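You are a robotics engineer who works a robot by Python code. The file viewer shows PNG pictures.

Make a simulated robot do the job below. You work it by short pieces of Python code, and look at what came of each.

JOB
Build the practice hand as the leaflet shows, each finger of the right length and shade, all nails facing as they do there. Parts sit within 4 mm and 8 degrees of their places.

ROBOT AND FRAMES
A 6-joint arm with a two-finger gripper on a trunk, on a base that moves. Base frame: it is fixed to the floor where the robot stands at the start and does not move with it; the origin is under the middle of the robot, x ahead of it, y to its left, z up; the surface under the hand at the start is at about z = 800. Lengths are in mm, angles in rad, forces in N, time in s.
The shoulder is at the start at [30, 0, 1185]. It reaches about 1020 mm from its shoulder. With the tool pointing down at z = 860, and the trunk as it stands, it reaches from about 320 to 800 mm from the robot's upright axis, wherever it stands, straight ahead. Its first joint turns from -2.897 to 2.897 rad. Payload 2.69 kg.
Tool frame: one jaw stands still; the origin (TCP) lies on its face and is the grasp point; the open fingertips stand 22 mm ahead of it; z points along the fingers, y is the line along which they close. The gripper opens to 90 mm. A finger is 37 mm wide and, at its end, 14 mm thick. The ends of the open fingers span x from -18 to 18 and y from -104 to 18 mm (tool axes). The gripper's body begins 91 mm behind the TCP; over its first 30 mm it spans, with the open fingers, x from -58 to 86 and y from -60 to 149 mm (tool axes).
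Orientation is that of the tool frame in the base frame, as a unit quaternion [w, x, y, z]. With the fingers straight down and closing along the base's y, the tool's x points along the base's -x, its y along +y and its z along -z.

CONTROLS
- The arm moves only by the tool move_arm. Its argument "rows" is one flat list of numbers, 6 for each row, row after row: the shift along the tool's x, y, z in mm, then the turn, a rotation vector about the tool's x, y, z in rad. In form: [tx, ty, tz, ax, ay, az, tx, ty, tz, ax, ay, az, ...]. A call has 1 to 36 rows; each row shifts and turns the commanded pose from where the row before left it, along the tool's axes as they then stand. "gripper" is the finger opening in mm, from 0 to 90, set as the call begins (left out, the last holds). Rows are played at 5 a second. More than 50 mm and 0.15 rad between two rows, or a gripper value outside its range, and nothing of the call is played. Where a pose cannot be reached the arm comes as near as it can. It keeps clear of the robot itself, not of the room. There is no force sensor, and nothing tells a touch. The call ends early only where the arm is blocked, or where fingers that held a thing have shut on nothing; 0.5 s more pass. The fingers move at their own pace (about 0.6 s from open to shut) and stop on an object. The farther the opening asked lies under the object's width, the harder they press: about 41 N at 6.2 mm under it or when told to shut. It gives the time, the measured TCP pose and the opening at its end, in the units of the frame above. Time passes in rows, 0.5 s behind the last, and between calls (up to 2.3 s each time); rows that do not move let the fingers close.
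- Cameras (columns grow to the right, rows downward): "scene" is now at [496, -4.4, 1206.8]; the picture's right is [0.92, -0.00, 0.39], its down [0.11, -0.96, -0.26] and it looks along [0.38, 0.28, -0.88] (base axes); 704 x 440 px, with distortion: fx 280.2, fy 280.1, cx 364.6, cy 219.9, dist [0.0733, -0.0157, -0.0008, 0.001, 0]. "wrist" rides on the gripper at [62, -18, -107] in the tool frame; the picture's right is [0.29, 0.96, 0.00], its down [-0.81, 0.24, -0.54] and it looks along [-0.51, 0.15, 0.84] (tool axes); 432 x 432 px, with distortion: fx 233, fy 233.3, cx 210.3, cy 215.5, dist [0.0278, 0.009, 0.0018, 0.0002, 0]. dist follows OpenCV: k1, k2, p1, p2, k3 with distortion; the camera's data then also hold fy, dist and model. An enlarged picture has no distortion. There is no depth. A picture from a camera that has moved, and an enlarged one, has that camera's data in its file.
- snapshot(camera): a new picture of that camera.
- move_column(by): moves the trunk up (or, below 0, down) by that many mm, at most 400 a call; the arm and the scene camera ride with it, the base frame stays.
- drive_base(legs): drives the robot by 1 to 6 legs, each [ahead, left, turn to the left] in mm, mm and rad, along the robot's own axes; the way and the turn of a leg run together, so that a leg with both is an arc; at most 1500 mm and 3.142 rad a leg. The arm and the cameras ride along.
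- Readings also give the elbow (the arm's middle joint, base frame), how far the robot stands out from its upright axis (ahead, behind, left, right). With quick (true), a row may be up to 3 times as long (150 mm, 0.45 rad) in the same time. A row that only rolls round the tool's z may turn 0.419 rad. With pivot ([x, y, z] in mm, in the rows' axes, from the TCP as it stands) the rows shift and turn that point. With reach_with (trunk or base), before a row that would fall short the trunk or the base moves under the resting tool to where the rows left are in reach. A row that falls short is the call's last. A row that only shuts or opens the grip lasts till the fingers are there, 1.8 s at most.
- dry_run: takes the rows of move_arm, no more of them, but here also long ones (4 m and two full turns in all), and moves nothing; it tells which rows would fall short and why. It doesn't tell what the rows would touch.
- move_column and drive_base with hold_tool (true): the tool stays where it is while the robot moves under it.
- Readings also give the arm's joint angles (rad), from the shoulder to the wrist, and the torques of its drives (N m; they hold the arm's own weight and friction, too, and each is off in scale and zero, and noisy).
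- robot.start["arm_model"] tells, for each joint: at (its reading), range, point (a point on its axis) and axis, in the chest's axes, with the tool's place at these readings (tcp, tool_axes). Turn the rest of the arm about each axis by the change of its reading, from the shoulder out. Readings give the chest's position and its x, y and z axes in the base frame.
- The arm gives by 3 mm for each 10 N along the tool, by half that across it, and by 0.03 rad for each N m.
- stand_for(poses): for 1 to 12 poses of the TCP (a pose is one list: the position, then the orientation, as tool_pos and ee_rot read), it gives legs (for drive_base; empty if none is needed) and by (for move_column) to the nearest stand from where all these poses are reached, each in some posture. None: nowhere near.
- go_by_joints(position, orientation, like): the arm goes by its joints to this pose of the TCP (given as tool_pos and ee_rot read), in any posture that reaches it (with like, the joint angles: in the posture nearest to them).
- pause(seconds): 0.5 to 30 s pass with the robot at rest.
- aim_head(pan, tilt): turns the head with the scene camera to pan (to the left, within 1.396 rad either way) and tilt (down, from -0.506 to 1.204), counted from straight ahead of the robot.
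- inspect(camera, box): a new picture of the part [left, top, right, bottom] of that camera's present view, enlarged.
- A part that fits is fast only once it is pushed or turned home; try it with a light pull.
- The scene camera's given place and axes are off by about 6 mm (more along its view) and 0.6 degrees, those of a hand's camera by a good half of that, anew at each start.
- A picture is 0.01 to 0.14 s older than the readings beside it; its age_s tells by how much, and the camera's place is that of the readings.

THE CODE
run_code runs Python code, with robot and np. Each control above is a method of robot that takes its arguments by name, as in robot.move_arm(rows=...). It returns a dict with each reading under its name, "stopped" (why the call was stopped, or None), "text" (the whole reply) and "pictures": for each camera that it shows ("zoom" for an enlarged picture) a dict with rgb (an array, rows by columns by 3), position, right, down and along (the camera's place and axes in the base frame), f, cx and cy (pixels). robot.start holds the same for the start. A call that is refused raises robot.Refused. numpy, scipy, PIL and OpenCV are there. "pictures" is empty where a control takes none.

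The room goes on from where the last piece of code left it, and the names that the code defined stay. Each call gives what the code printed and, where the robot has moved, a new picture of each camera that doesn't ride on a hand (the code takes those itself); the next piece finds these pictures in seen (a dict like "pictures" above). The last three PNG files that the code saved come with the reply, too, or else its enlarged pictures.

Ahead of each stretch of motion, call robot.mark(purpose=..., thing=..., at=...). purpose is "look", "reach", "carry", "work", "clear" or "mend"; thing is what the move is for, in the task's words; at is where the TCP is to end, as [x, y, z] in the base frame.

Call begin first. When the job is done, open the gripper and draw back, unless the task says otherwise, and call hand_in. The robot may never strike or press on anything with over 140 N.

Request:
begin()

```text
The code runs in /workdir/runs/start0.
time: 0.0
tool_pos: [463.2, -145.6, 1121.9]
ee_rot: [-0.001, 0.0, 1.0, 0.0]
width: 90.0
joint angles: [0.325, 0.25, 0.0, 2.009, 0.0, 0.881, -0.325]
joint torques: [1.2, -16.18, -0.54, -9.31, -0.14, -0.15, 0.17]
elbow: [161.7, -41.6, 1567.5]
trunk travel left (down, up): [-254.0, 286.0]
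robot x, y, heading: [-2.9, 2.9, 0.003]
stands out: [535.0, 270.0, 270.0, 270.0]
chest position: [3.4, -0.5, 1185.3]
chest axes: [[1.0, 0.0, -0.0023], [0.0, 1.0, 0.0007], [0.0023, -0.0007, 1.0]]
head pan, tilt: [-0.407, -0.286]
at 0 s; pictures: scene
```

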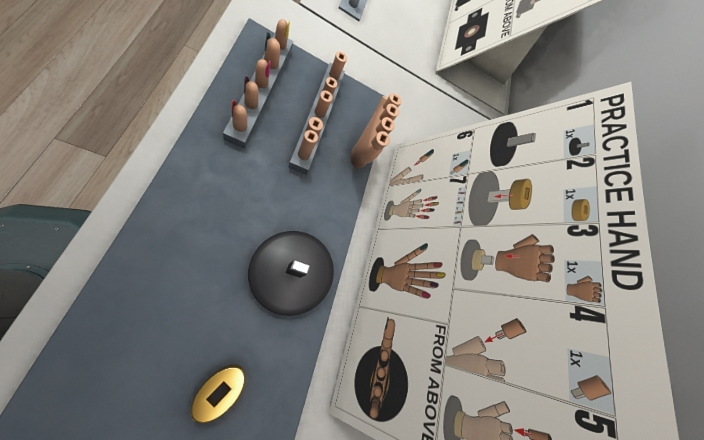

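```python
import numpy as np, cv2
from PIL import Image
print(robot.start.keys())
for k,v in robot.start.items():
    if k not in('pictures','text'): print(k, v)
p=robot.start['pictures']['scene']
print({k:v for k,v in p.items() if k!='rgb'})
r=robot.snapshot(camera='wrist')
w=r['pictures']['wrist']
print({k:v for k,v in w.items() if k!='rgb'})
Image.fromarray(w['rgb']).resize((864,864),Image.LANCZOS).save('w0.png')
r=robot.inspect(camera='scene',box=[330,80,690,440])
z=r['pictures']['zoom']
print({k:v for k,v in z.items() if k!='rgb'}, z['rgb'].shape)
Image.fromarray(np.rot90(z['rgb'],1)).save('z0.png')
```

```text
dict_keys(['stopped', 'text', 'time', 'tool_pos', 'ee_rot', 'width', 'joint angles', 'joint torques', 'elbow', 'trunk travel left (down, up)', 'robot x, y, heading', 'stands out', 'chest position', 'chest axes', 'head pan, tilt', 'pictures', 'arm_model'])
stopped None
time 0.0
tool_pos [463.2, -145.6, 1121.9]
ee_rot [-0.001, 0.0, 1.0, 0.0]
width 90.0
joint angles [0.325, 0.25, 0.0, 2.009, 0.0, 0.881, -0.325]
joint torques [1.2, -16.18, -0.54, -9.31, -0.14, -0.15, 0.17]
elbow [161.7, -41.6, 1567.5]
trunk travel left (down, up) [-254.0, 286.0]
robot x, y, heading [-2.9, 2.9, 0.003]
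stands out [535.0, 270.0, 270.0, 270.0]
chest position [3.4, -0.5, 1185.3]
chest axes [[1.0, 0.0, -0.0023], [0.0, 1.0, 0.0007], [0.0023, -0.0007, 1.0]]
head pan, tilt [-0.407, -0.286]
arm_model {'at': [0.32481, 0.25028, 0.0, 2.00818, 0.00035, 0.88209, -0.32515], 'range': [[-2.86234, 2.86234], [-1.46608, 2.05949], [0.0, 0.0], [0.03491, 2.56563], [-2.86234, 2.86234], [-2.00713, 2.00713], [-3.00197, 3.00197]], 'point': [[27.6, 0.7, -172.4], [27.2, 0.8, 0.7], [55.5, -8.7, 118.7], [157.8, -43.2, 384.3], [269.4, -80.8, 339.1], [456.3, -143.7, 178.0], [456.5, -143.7, 108.0]], 'axis': [[0.0023, -0.0007, -1.0], [0.3191, 0.9477, 0.0001], [0.0, 0.0, 0.0], [0.3191, 0.9477, 0.0001], [0.7339, -0.247, -0.6327], [0.3193, 0.9476, 0.0004], [0.0036, -0.0008, -1.0]], 'slides': [False, False, False, False, False, False, False], 'tcp': [457.2, -143.9, -60.0], 'tool_axes': [[-1.0, -0.0001, -0.0036], [-0.0001, 1.0, -0.0008], [0.0036, -0.0008, -1.0]]}
{'position': array([ 496. ,   -4.4, 1206.8]), 'right': array([ 9.191e-01, -1.000e-04,  3.941e-01]), 'down': array([ 0.1112, -0.9593, -0.2597]), 'along': array([ 0.378 ,  0.2826, -0.8816]), 'f': 280.2, 'cx': 364.6, 'cy': 219.9, 'fy': 280.1, 'dist': array([ 0.0733, -0.0157, -0.0008,  0.001 ,  0.    ]), 'model': 'radial', 'age_s': 0.045}
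{'position': array([ 400.8, -164. , 1227.7]), 'right': array([-0.2894,  0.9572,  0.002 ]), 'down': array([0.8085, 0.2433, 0.5358]), 'along': array([ 0.5124,  0.1567, -0.8443]), 'f': 233.0, 'cx': 210.3, 'cy': 215.5, 'fy': 233.3, 'dist': array([0.0278, 0.009 , 0.0018, 0.0002, 0.    ]), 'model': 'radial', 'age_s': 0.045}
{'position': array([ 496. ,   -4.4, 1206.8]), 'right': array([ 9.191e-01, -1.000e-04,  3.941e-01]), 'down': array([ 0.1112, -0.9593, -0.2597]), 'along': array([ 0.378 ,  0.2826, -0.8816]), 'f': 353.4, 'cx': 272.2, 'cy': 173.3, 'age_s': 0.045} (442, 704, 3)
at 0 s; pictures: w0.png, z0.png
```

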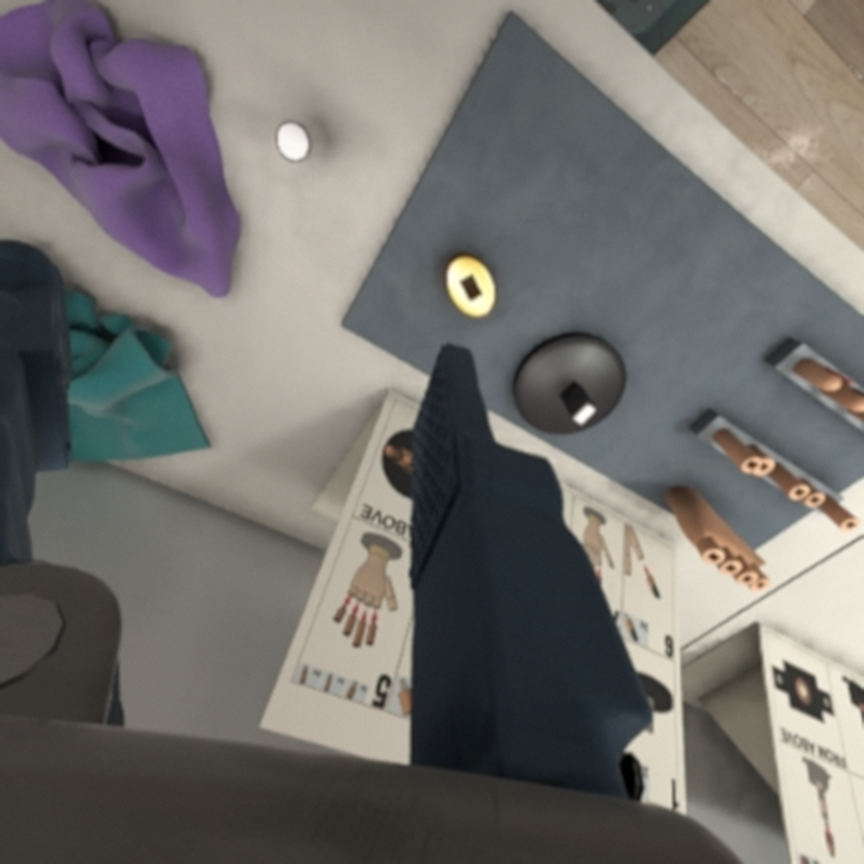

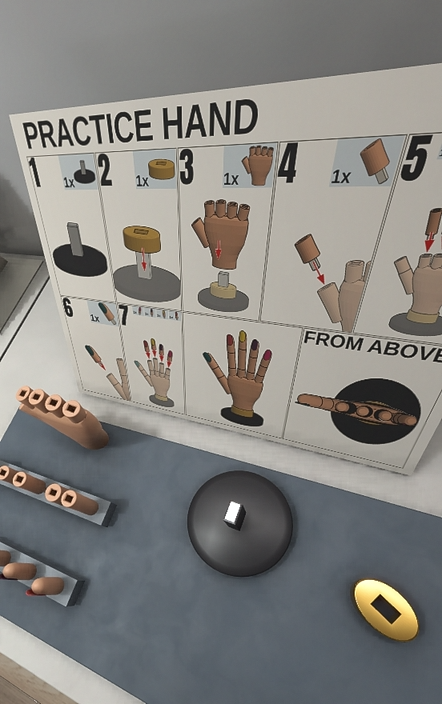

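```python
def zoom(box,name=None,cam='scene',rot=1,scale=1):
    r=robot.inspect(camera=cam,box=list(box))
    z=r['pictures']['zoom']
    if name:
        im=Image.fromarray(np.rot90(z['rgb'],rot).copy())
        if scale!=1: im=im.resize((int(im.width*scale),int(im.height*scale)),Image.LANCZOS)
        im.save(name)
    return z
z1=zoom([355,225,465,315],'a.png',scale=1.6)
z2=zoom([375,130,480,230],'b.png',scale=1.6)
z3=zoom([335,310,455,435],'c.png',scale=1.6)
print(z1['rgb'].shape,z1['f'])
```

```text
(442, 704, 3) 1384.6
at 0 s; pictures: a.png, b.png, c.png
```

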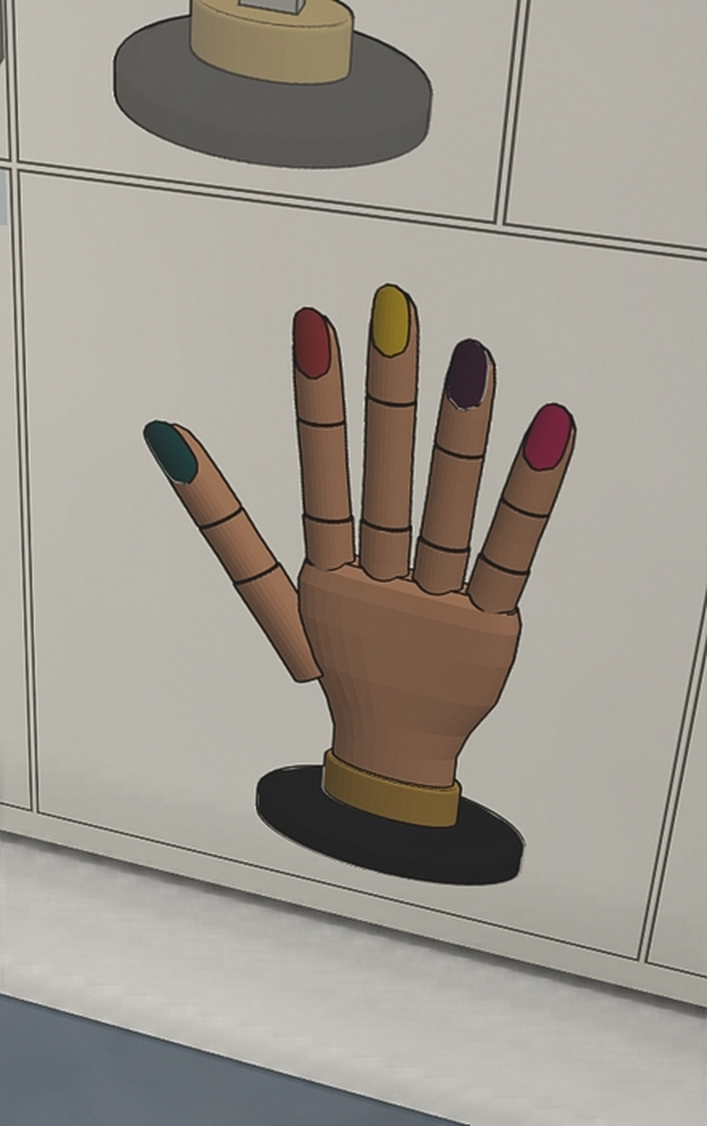

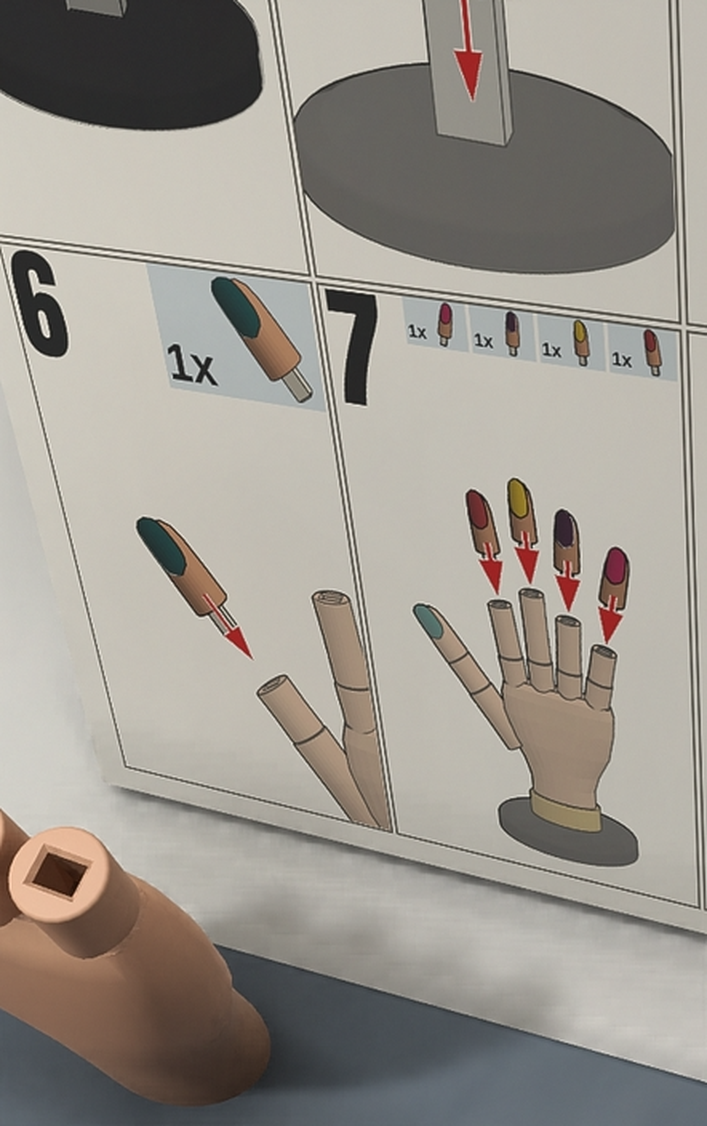

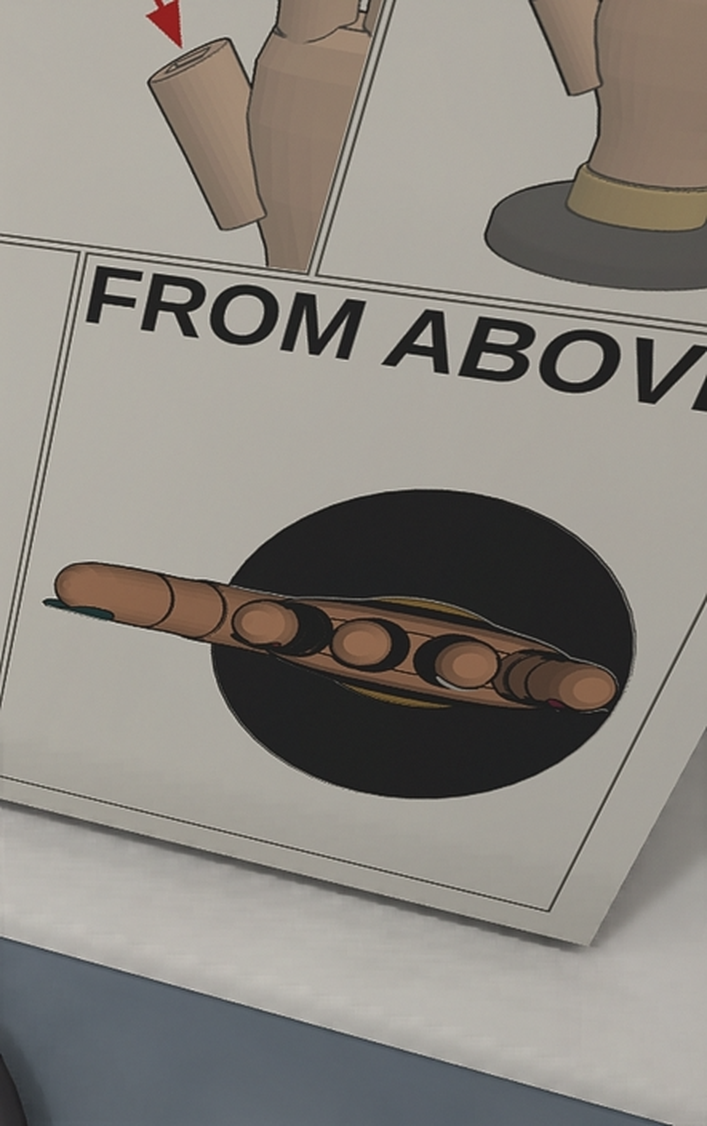

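```python
zt=zoom([215,10,315,150],'a.png',scale=1.6)
zm=zoom([280,45,360,175],'b.png',scale=1.6)
zp=zoom([340,85,415,175],'c.png',scale=1.6)
print(zt['f'],zm['f'],zp['f'])
```

```text
922.8 982.6 1406.6
at 0 s; pictures: a.png, b.png, c.png
```

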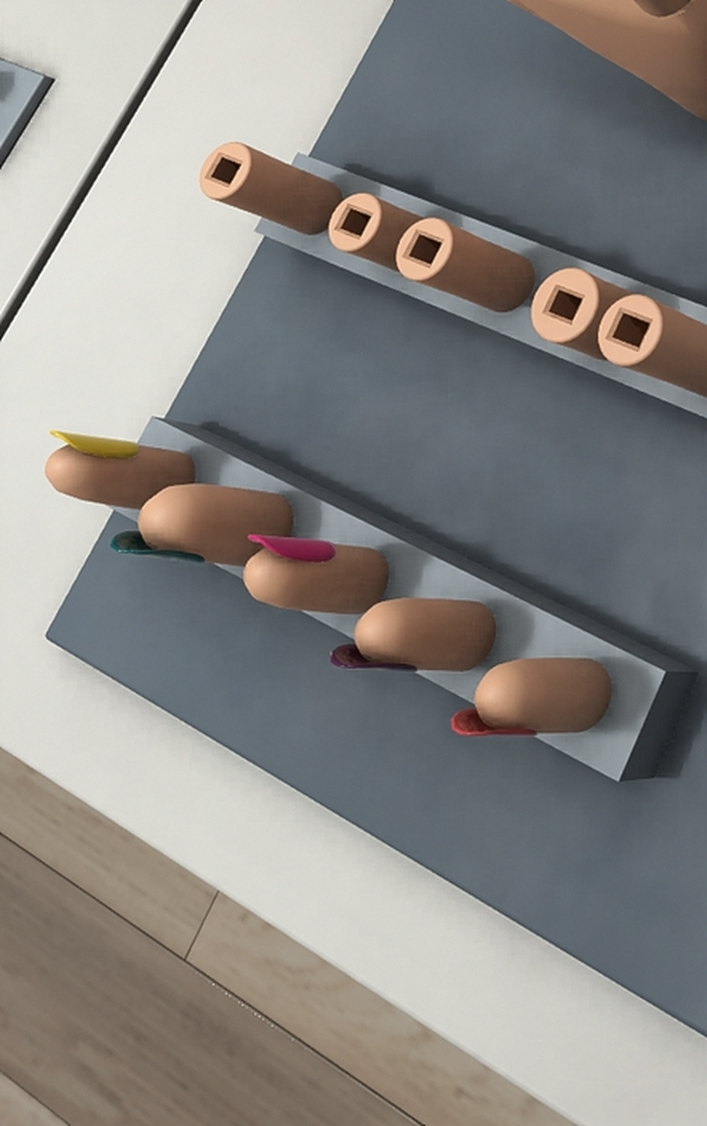

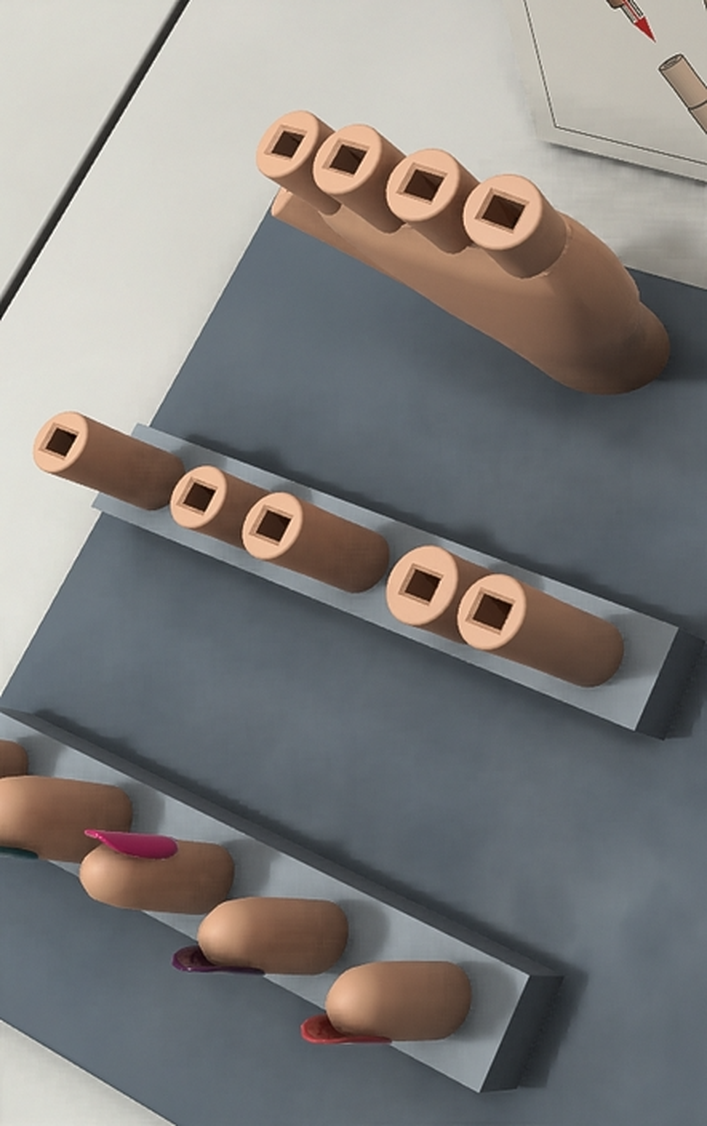

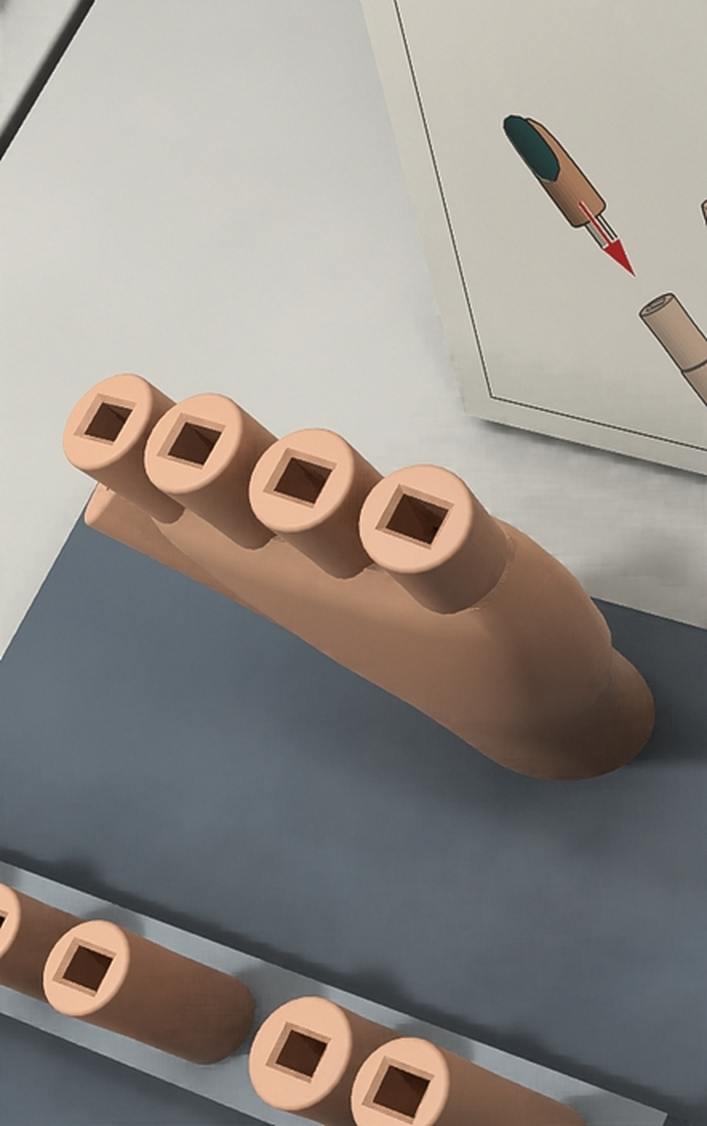

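```python
za=zoom([440,290,640,440],'a.png',scale=1.6)
zb=zoom([455,150,620,310],'b.png',scale=1.6)
zs=zoom([240,225,340,320],'c.png',scale=1.6)
```

```text
at 0 s; pictures: a.png, b.png, c.png
```

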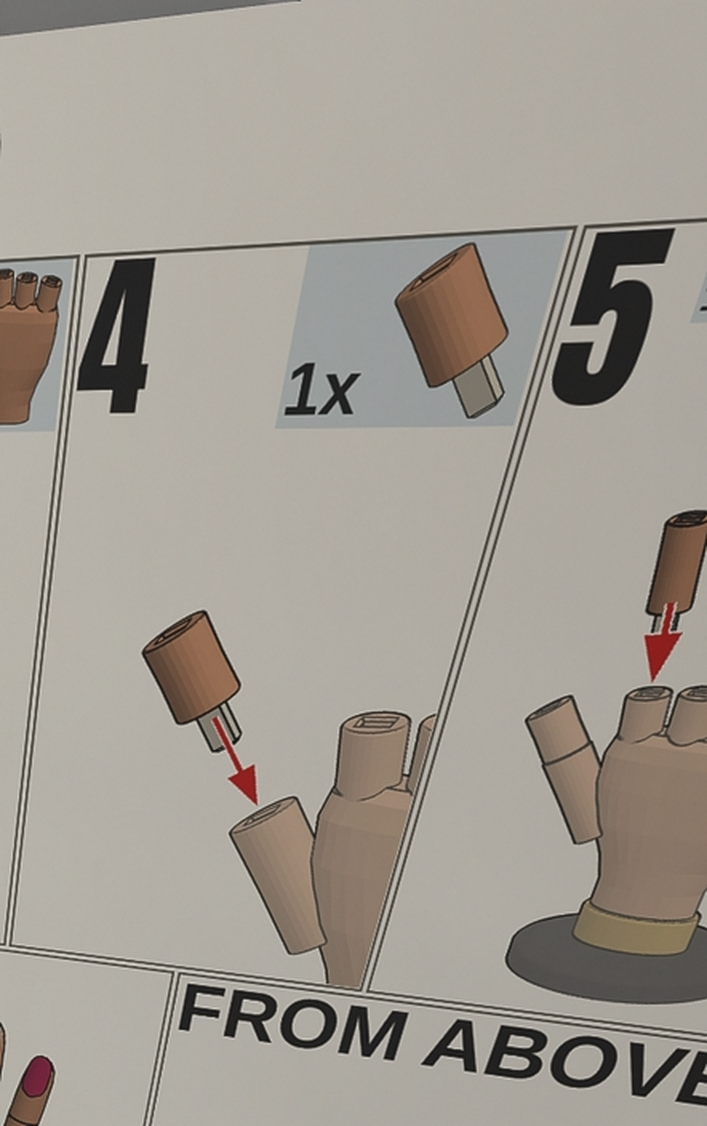

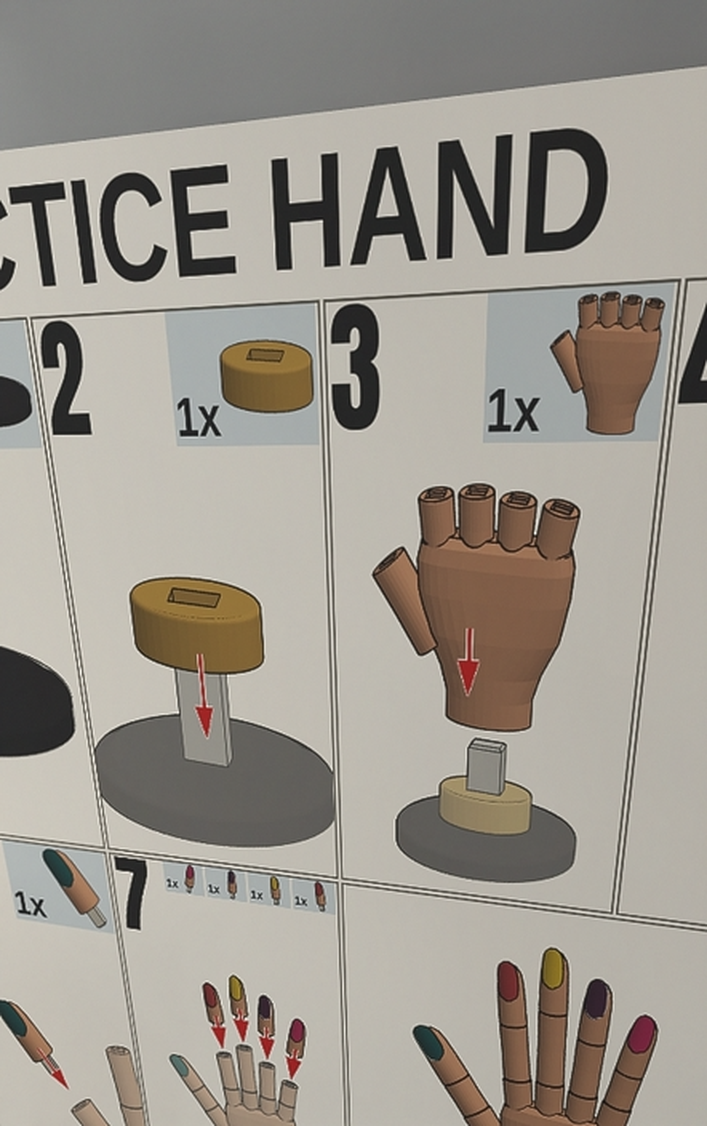

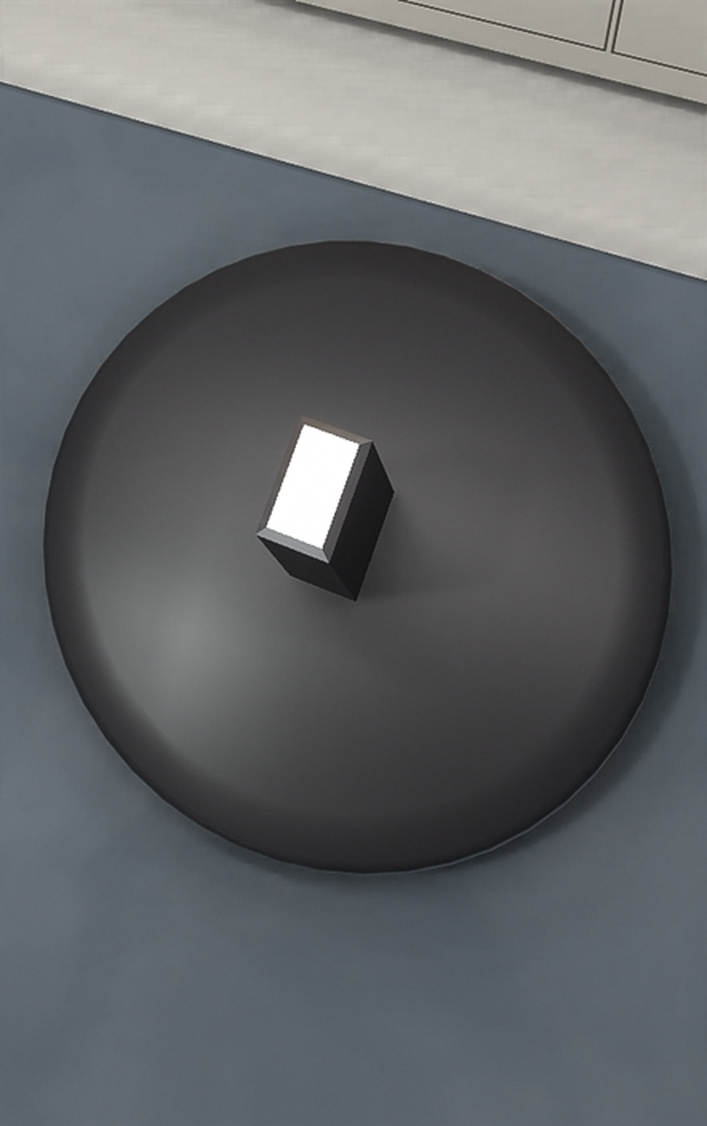

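```python
from scipy.spatial.transform import Rotation as Rot
from PIL import ImageDraw
import pickle
def q2R(q): return Rot.from_quat([q[1],q[2],q[3],q[0]]).as_matrix()
def R2q(R):
    q=Rot.from_matrix(R).as_quat(); return [q[3],q[0],q[1],q[2]]
DB={}
def shot(key,cam,box=None):
    r=robot.inspect(camera=cam,box=[float(b) for b in box]) if box is not None else robot.snapshot(camera=cam)
    p=dict(r['pictures']['zoom' if box is not None else cam]); p['cam']=cam
    p['keys']={k:v for k,v in r.items() if k not in('pictures','text')}
    DB[key]=p
    return p
def camR(p): return np.array([p['right'],p['down'],p['along']]).T
def Kof(p): return np.array([[p['f'],0,p['cx']],[0,p.get('fy',p['f']),p['cy']],[0,0,1.]])
def ray(p,uv):
    d=p.get('dist',np.zeros(5))
    n=cv2.undistortPoints(np.array([[uv]],float),Kof(p),np.array(d,float))[0,0]
    v=camR(p)@np.array([n[0],n[1],1]); return np.array(p['position'],float),v/np.linalg.norm(v)
def onz(p,uv,z):
    o,v=ray(p,uv); return o+v*(z-o[2])/v[2]
def proj(p,X):
    X=np.atleast_2d(np.array(X,float)); Xc=(X-p['position'])@camR(p)
    uv,_=cv2.projectPoints(Xc,np.zeros(3),np.zeros(3),Kof(p),np.array(p.get('dist',np.zeros(5)),float))
    return uv[:,0]
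def tri(obs):
    A=np.zeros((3,3));b=np.zeros(3);rs=[ray(p,uv) for p,uv in obs]
    for o,v in rs:
        M=np.eye(3)-np.outer(v,v);A+=M;b+=M@o
    X=np.linalg.solve(A,b)
    return X,[float(np.linalg.norm(np.cross(X-o,v))) for o,v in rs]
def show(p,name,s=2,grid=50,pts=None,lines=None,crop=None,gamma=1):
    rgb=p['rgb']
    if gamma!=1: rgb=(255*(rgb/255.)**gamma).astype(np.uint8)
    im=Image.fromarray(rgb); x0=y0=0
    if crop: x0,y0=crop[:2]; im=im.crop(crop)
    W,H=im.size
    im=im.resize((int(W*s),int(H*s)),Image.BICUBIC); d=ImageDraw.Draw(im)
    T=lambda u,v:((u-x0+.5)*s,(v-y0+.5)*s)
    if grid:
        for u in range(int(np.ceil(x0/grid))*grid,x0+W,grid):
            d.text((T(u,0)[0]+2,1),str(u),fill=(0,255,0))
            for v in range(int(np.ceil(y0/grid))*grid,y0+H,grid):
                a,b=T(u,v); d.line([a-3,b,a+3,b],fill=(0,255,0)); d.line([a,b-3,a,b+3],fill=(0,255,0))
        for v in range(int(np.ceil(y0/grid))*grid,y0+H,grid): d.text((1,T(0,v)[1]+2),str(v),fill=(0,255,0))
    for q in (pts if pts is not None else []):
        a,b=T(*q); d.ellipse([a-2,b-2,a+2,b+2],outline=(255,0,0))
    for L in (lines or []):
        d.line([T(*q) for q in L],fill=(0,255,255))
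    im.save(name)
np.set_printoptions(precision=2,suppress=True)
shot('s0','scene'); shot('w0','wrist')
p=shot('w0_stand','wrist',[249,155,321,227]); print(p['rgb'].shape,p['f'],p['keys']); show(p,'a.png')
p=shot('w0_cuff','wrist',[199,107,271,179]); show(p,'b.png')
p=shot('w0_racks','wrist',[310,170,432,300]); show(p,'c.png')
```

```text
(432, 432, 3) 1401.5 {'stopped': None, '6.02 times; it has an f, cx and cy of its own': ''}
at 0 s; pictures: a.png, b.png, c.png
```

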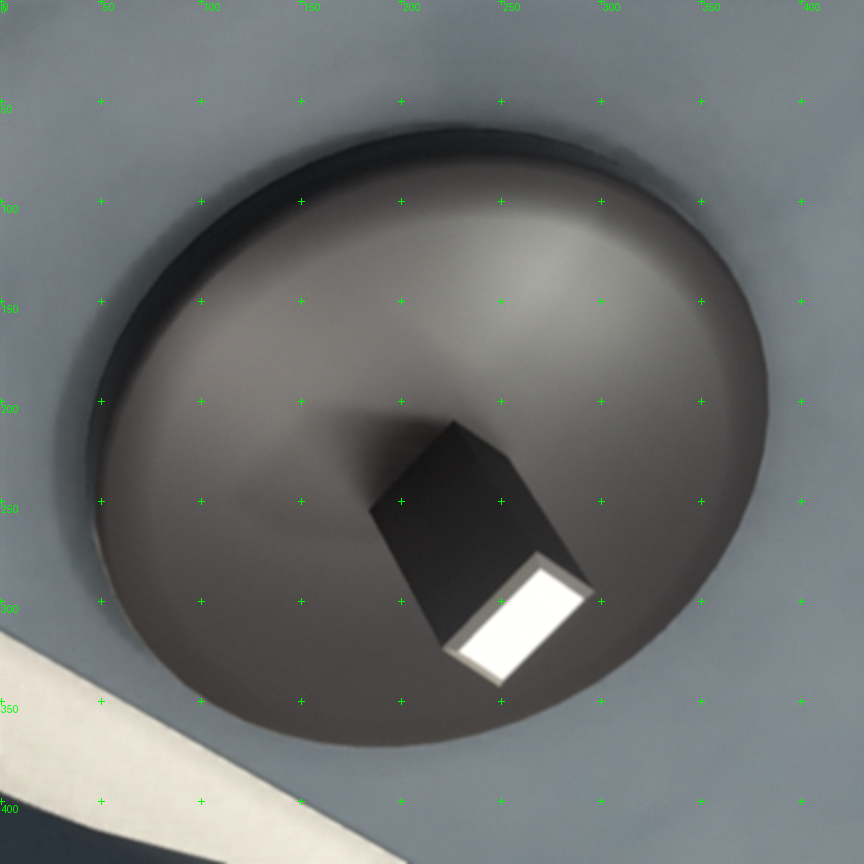

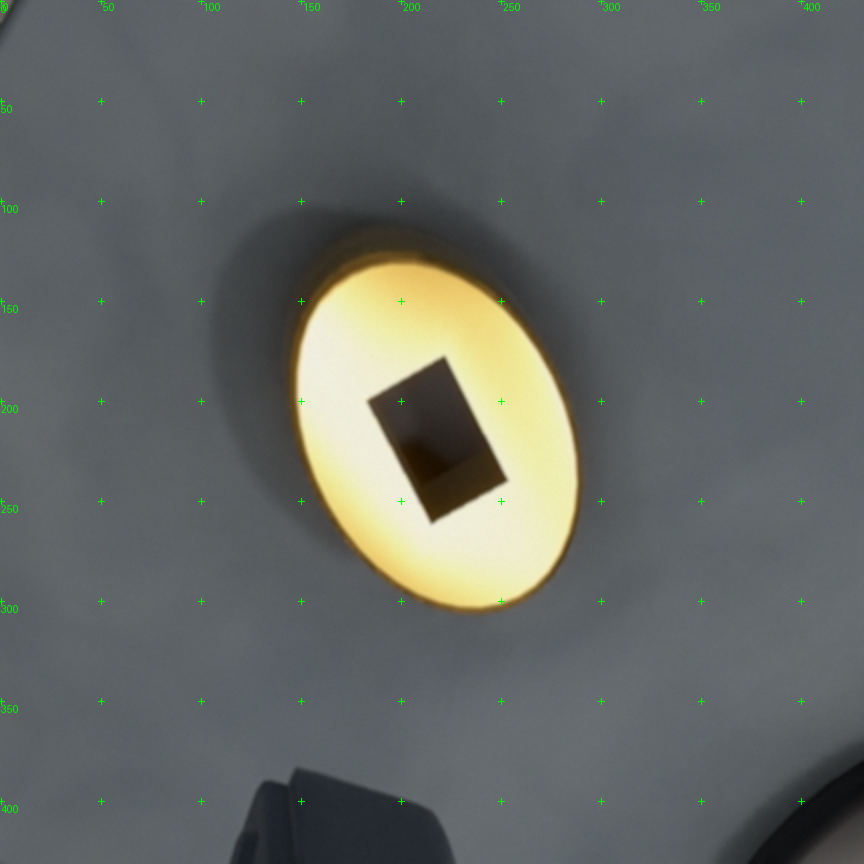

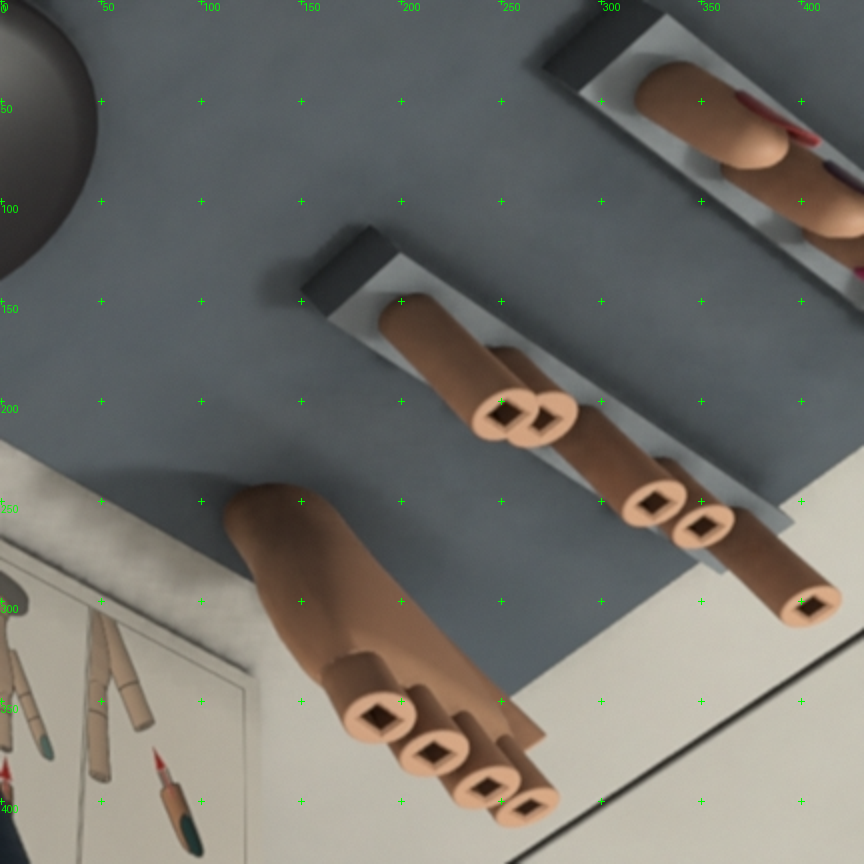

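```python
def zoomat(key,cam,X,zf=6):
    full=shot('_tmp',cam)
    u,v=proj(full,X)[0]; H,W=full['rgb'].shape[:2]
    w,h=W/zf/2,H/zf/2
    u=min(max(u,w),W-w); v=min(max(v,h),H-h)
    p=shot(key,cam,[round(u-w),round(v-h),round(u+w),round(v+h)])
    p['pose']=(POSE[0].copy(),POSE[1].copy())
    return p
POSE=[np.array(robot.start['tool_pos']),q2R(robot.start['ee_rot'])]
for k in DB: DB[k]['pose']=(POSE[0].copy(),POSE[1].copy())
s0=DB['s0']
p=zoomat('s0_stand','scene',onz(s0,(295,270),830)); show(p,'a.png',1.6)
p=zoomat('s0_cuff','scene',onz(s0,(218,394),820)); show(p,'b.png',1.6)
p=zoomat('s0_mid1','scene',onz(s0,(330,140),820)); show(p,'c.png',1.6)
```

```text
at 0 s; pictures: a.png, b.png, c.png
```

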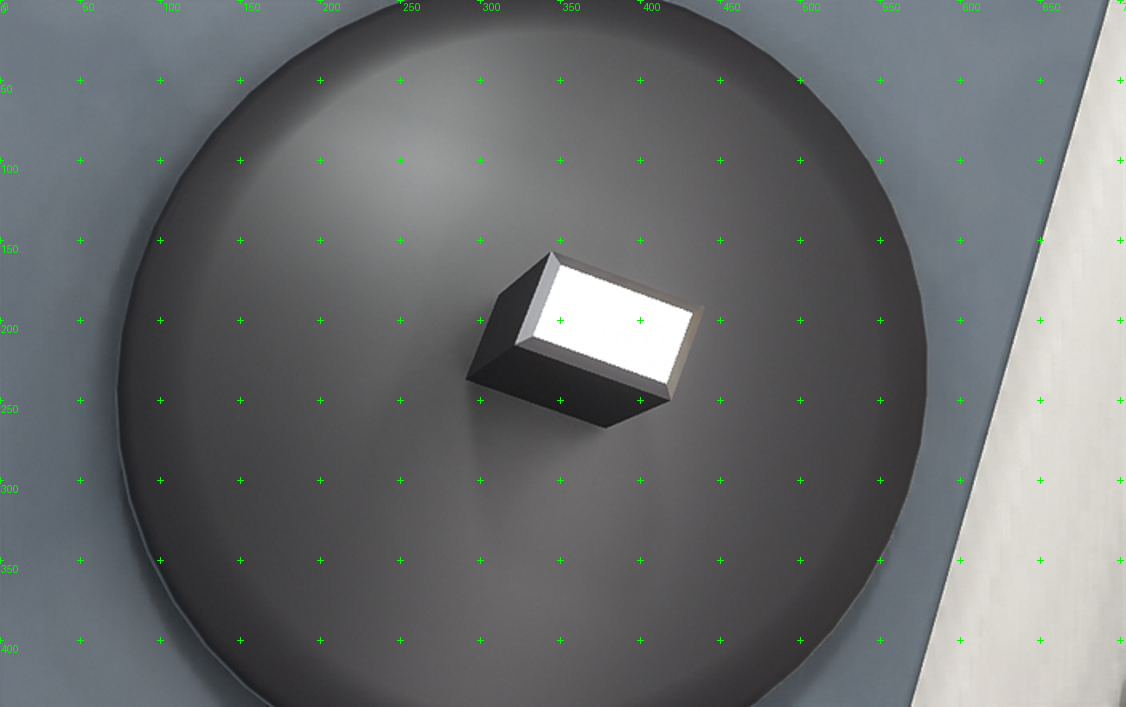

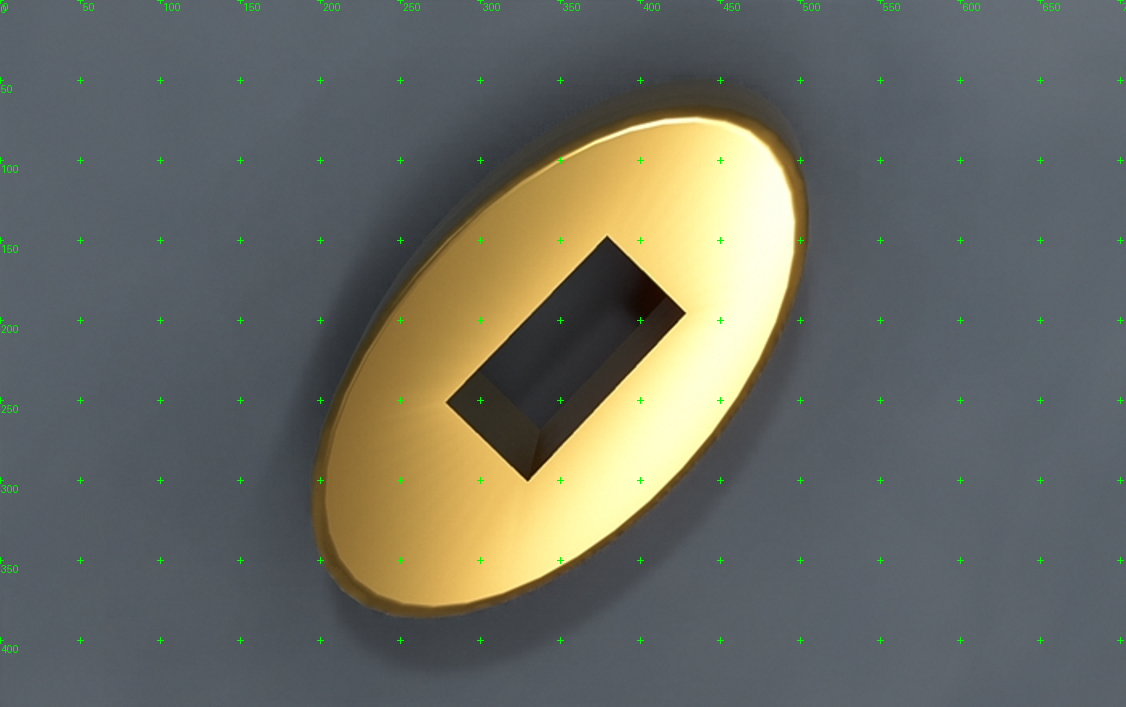

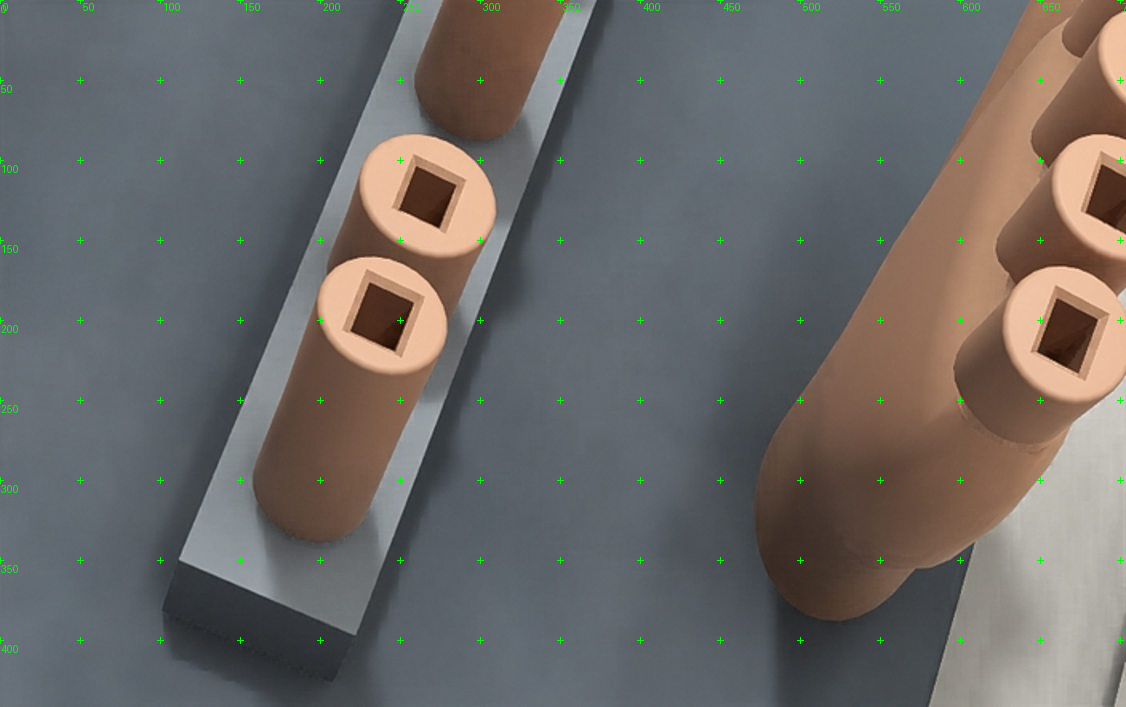

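```python
def D(x,y,s): return (x/s-.5,y/s-.5)
def T2(k1,a,s1,k2,b,s2):
    X,e=tri([(DB[k1],D(*a,s1)),(DB[k2],D(*b,s2))]); print(X,np.round(e,2)); return X
print('post top')
for a,b in [((560,265),(584,597)),((692,313),(500,680)),((666,383),(459,652)),((533,335),(541,569))]: T2('s0_stand',a,1.6,'w0_stand',b,2)
print('post base')
for a,b in [((466,379),(454,421)),((606,428),(370,511)),((498,295),(507,456))]: T2('s0_stand',a,1.6,'w0_stand',b,2)
print('cuff')
for a,b in [((607,236),(508,481)),((686,313),(432,523)),((528,481),(367,401)),((446,402),(444,356))]: T2('s0_cuff',a,1.6,'w0_cuff',b,2)
print('rack')
for a,b in [((179,559),(401,253)),((356,635),(327,318)),((382,315),(505,414)),((428,195),(543,419)),((1069,333),(380,717)),((162,610),(371,226))]: T2('s0_mid1',a,1.6,'w0_racks',b,2)
print('mat corners etc')
for uv in [(249,18),(330,415),(393,145),(224,137),(243,146),(293,42)]: print(uv,onz(s0,uv,800))
p=shot('w0_fing','wrist',[150,150,350,350]); show(p,'a.png',gamma=.6)
p=shot('w0_fing2','wrist',[0,90,200,290]); show(p,'b.png',gamma=.6)
p=shot('w0_leaf5','wrist',[125,255,225,375]); Image.fromarray(np.rot90(p['rgb'],2).copy()).resize((864,864),Image.BICUBIC).save('c.png')
```

```text
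post top
[551.7   43.12 869.95] [0.31 0.31]
[568.41  38.14 869.55] [0.26 0.26]
[565.3   29.3  870.76] [0.14 0.14]
[548.9   34.32 870.87] [0.31 0.31]
post base
[547.33  33.21 826.09] [0.23 0.23]
[566.36  27.51 825.8 ] [0.16 0.16]
[550.99  44.93 824.68] [0.29 0.29]
cuff
[493.58 -80.74 835.98] [0.19 0.19]
[502.38 -89.03 836.16] [0.05 0.05]
[ 488.7  -103.52  837.28] [0.07 0.07]
[479.89 -95.31 836.83] [0.28 0.28]
rack
[543.28 193.94 819.9 ] [1.21 1.21]
[571.26 187.93 817.61] [0.84 0.84]
[562.85 212.22 869.05] [1.6 1.6]
[574.02 253.47 841.27] [1.24 1.24]
[655.79 215.88 899.78] [0.19 0.19]
[543.13 192.61 804.3 ] [1.14 1.14]
mat corners etc
(249, 18) [465.71 444.26 800.  ]
(330, 415) [ 622.16 -139.38  800.  ]
(393, 145) [728.07 278.43 800.  ]
(224, 137) [452.93 223.5  800.  ]
(243, 146) [478.07 215.59 800.  ]
(293, 42) [536.21 429.44 800.  ]
at 0 s; pictures: a.png, b.png, c.png
```

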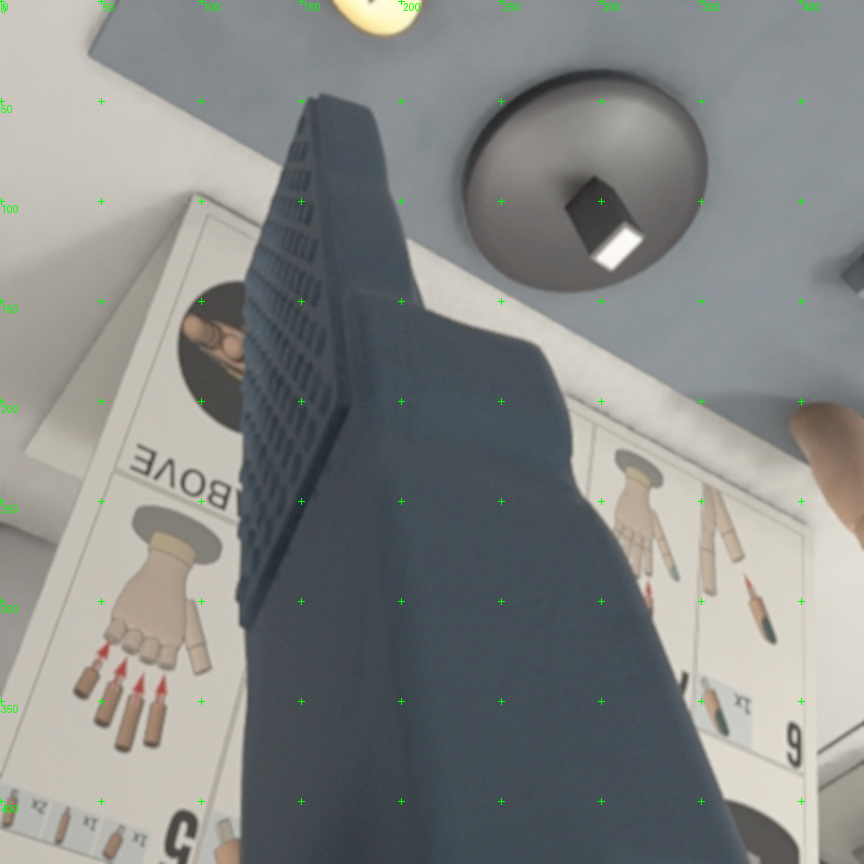

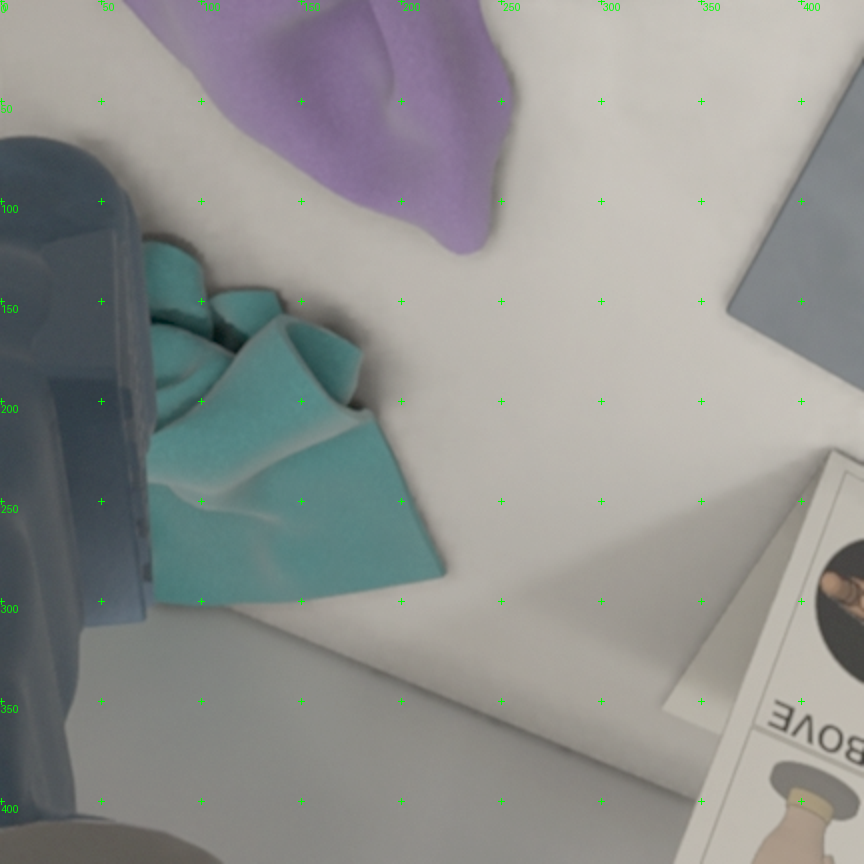

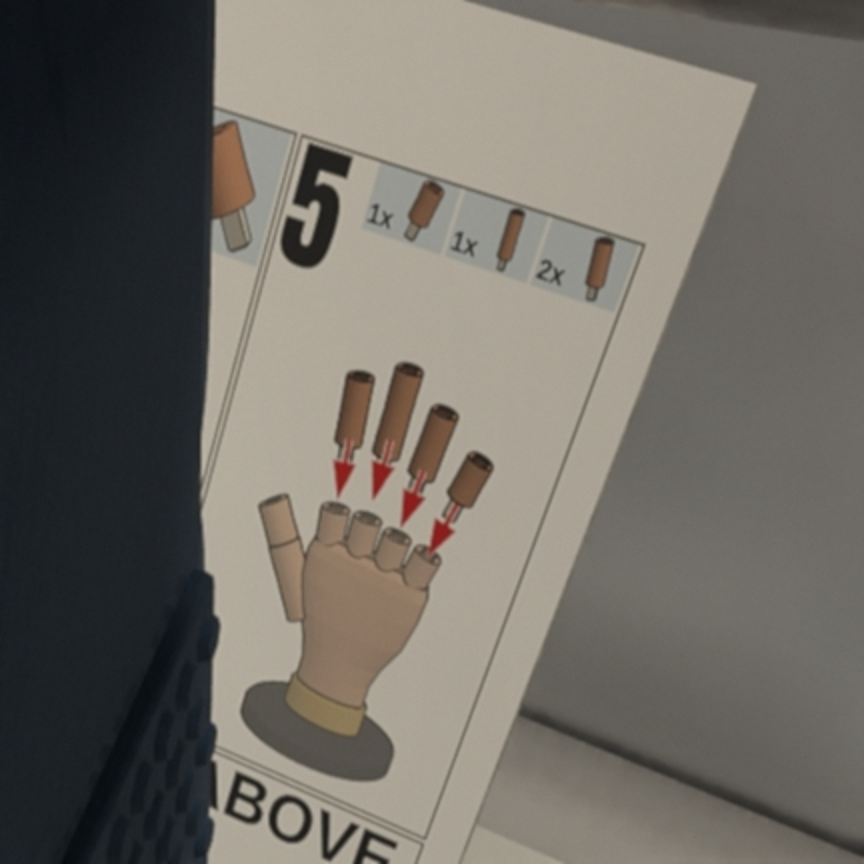

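```python
def tiles(prefix,cam,region,zf=6,ov=0.15):
    W,H=(704,440) if cam=='scene' else (432,432)
    w,h=W/zf,H/zf
    x0,y0,x1,y1=region
    nx=max(1,int(np.ceil((x1-x0-w)/(w*(1-ov))))+1); ny=max(1,int(np.ceil((y1-y0-h)/(h*(1-ov))))+1)
    out=[]
    for y in np.linspace(y0,y1-h,ny):
        for x in np.linspace(x0,x1-w,nx):
            r=robot.inspect(camera=cam,box=[int(round(x)),int(round(y)),int(round(x+w)),int(round(y+h))])
            out.append(dict(r['pictures']['zoom']))
    return out
def mosaic(key,cam,region,zf=6):
    ts=tiles(key,cam,region,zf)
    f=float(np.median([t['f'] for t in ts]))
    lo=np.min([[(-t['cx'])/t['f'],(-t['cy'])/t['f']] for t in ts],0); hi=np.max([[(t['rgb'].shape[1]-t['cx'])/t['f'],(t['rgb'].shape[0]-t['cy'])/t['f']] for t in ts],0)
    cx,cy=-lo*f; W,H=np.ceil((hi-lo)*f).astype(int)
    acc=np.zeros((H,W,3),np.float32); wt=np.zeros((H,W),np.float32)
    for t in ts:
        s=f/t['f']; M=np.array([[s,0,cx-s*t['cx']],[0,s,cy-s*t['cy']]])
        h,w=t['rgb'].shape[:2]
        ww=np.outer(np.minimum(np.arange(h),np.arange(h)[::-1]).clip(0,40),np.minimum(np.arange(w),np.arange(w)[::-1]).clip(0,40)).astype(np.float32)
        wi=cv2.warpAffine(ww,M,(W,H)); acc+=cv2.warpAffine(t['rgb'].astype(np.float32),M,(W,H),flags=cv2.INTER_CUBIC,borderMode=cv2.BORDER_REPLICATE)*wi[...,None]; wt+=wi
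    p={k:ts[0][k] for k in('position','right','down','along')}
    p.update(f=f,cx=cx,cy=cy,rgb=(acc/np.maximum(wt,1e-6)[...,None]).clip(0,255).astype(np.uint8),cam=cam,pose=(POSE[0].copy(),POSE[1].copy()))
    DB[key]=p
    return p
import time
t=time.time()
p=mosaic('S0','scene',(170,0,650,440)); print(p['rgb'].shape,time.time()-t); show(p,'a.png',.4,grid=200)
p=mosaic('W0','wrist',(120,0,432,380)); print(p['rgb'].shape,time.time()-t); show(p,'b.png',.45,grid=200)
```

```text
(2611, 2848, 3) 31.98233127593994
(2263, 1854, 3) 49.12899398803711
at 0 s; pictures: a.png, b.png
```

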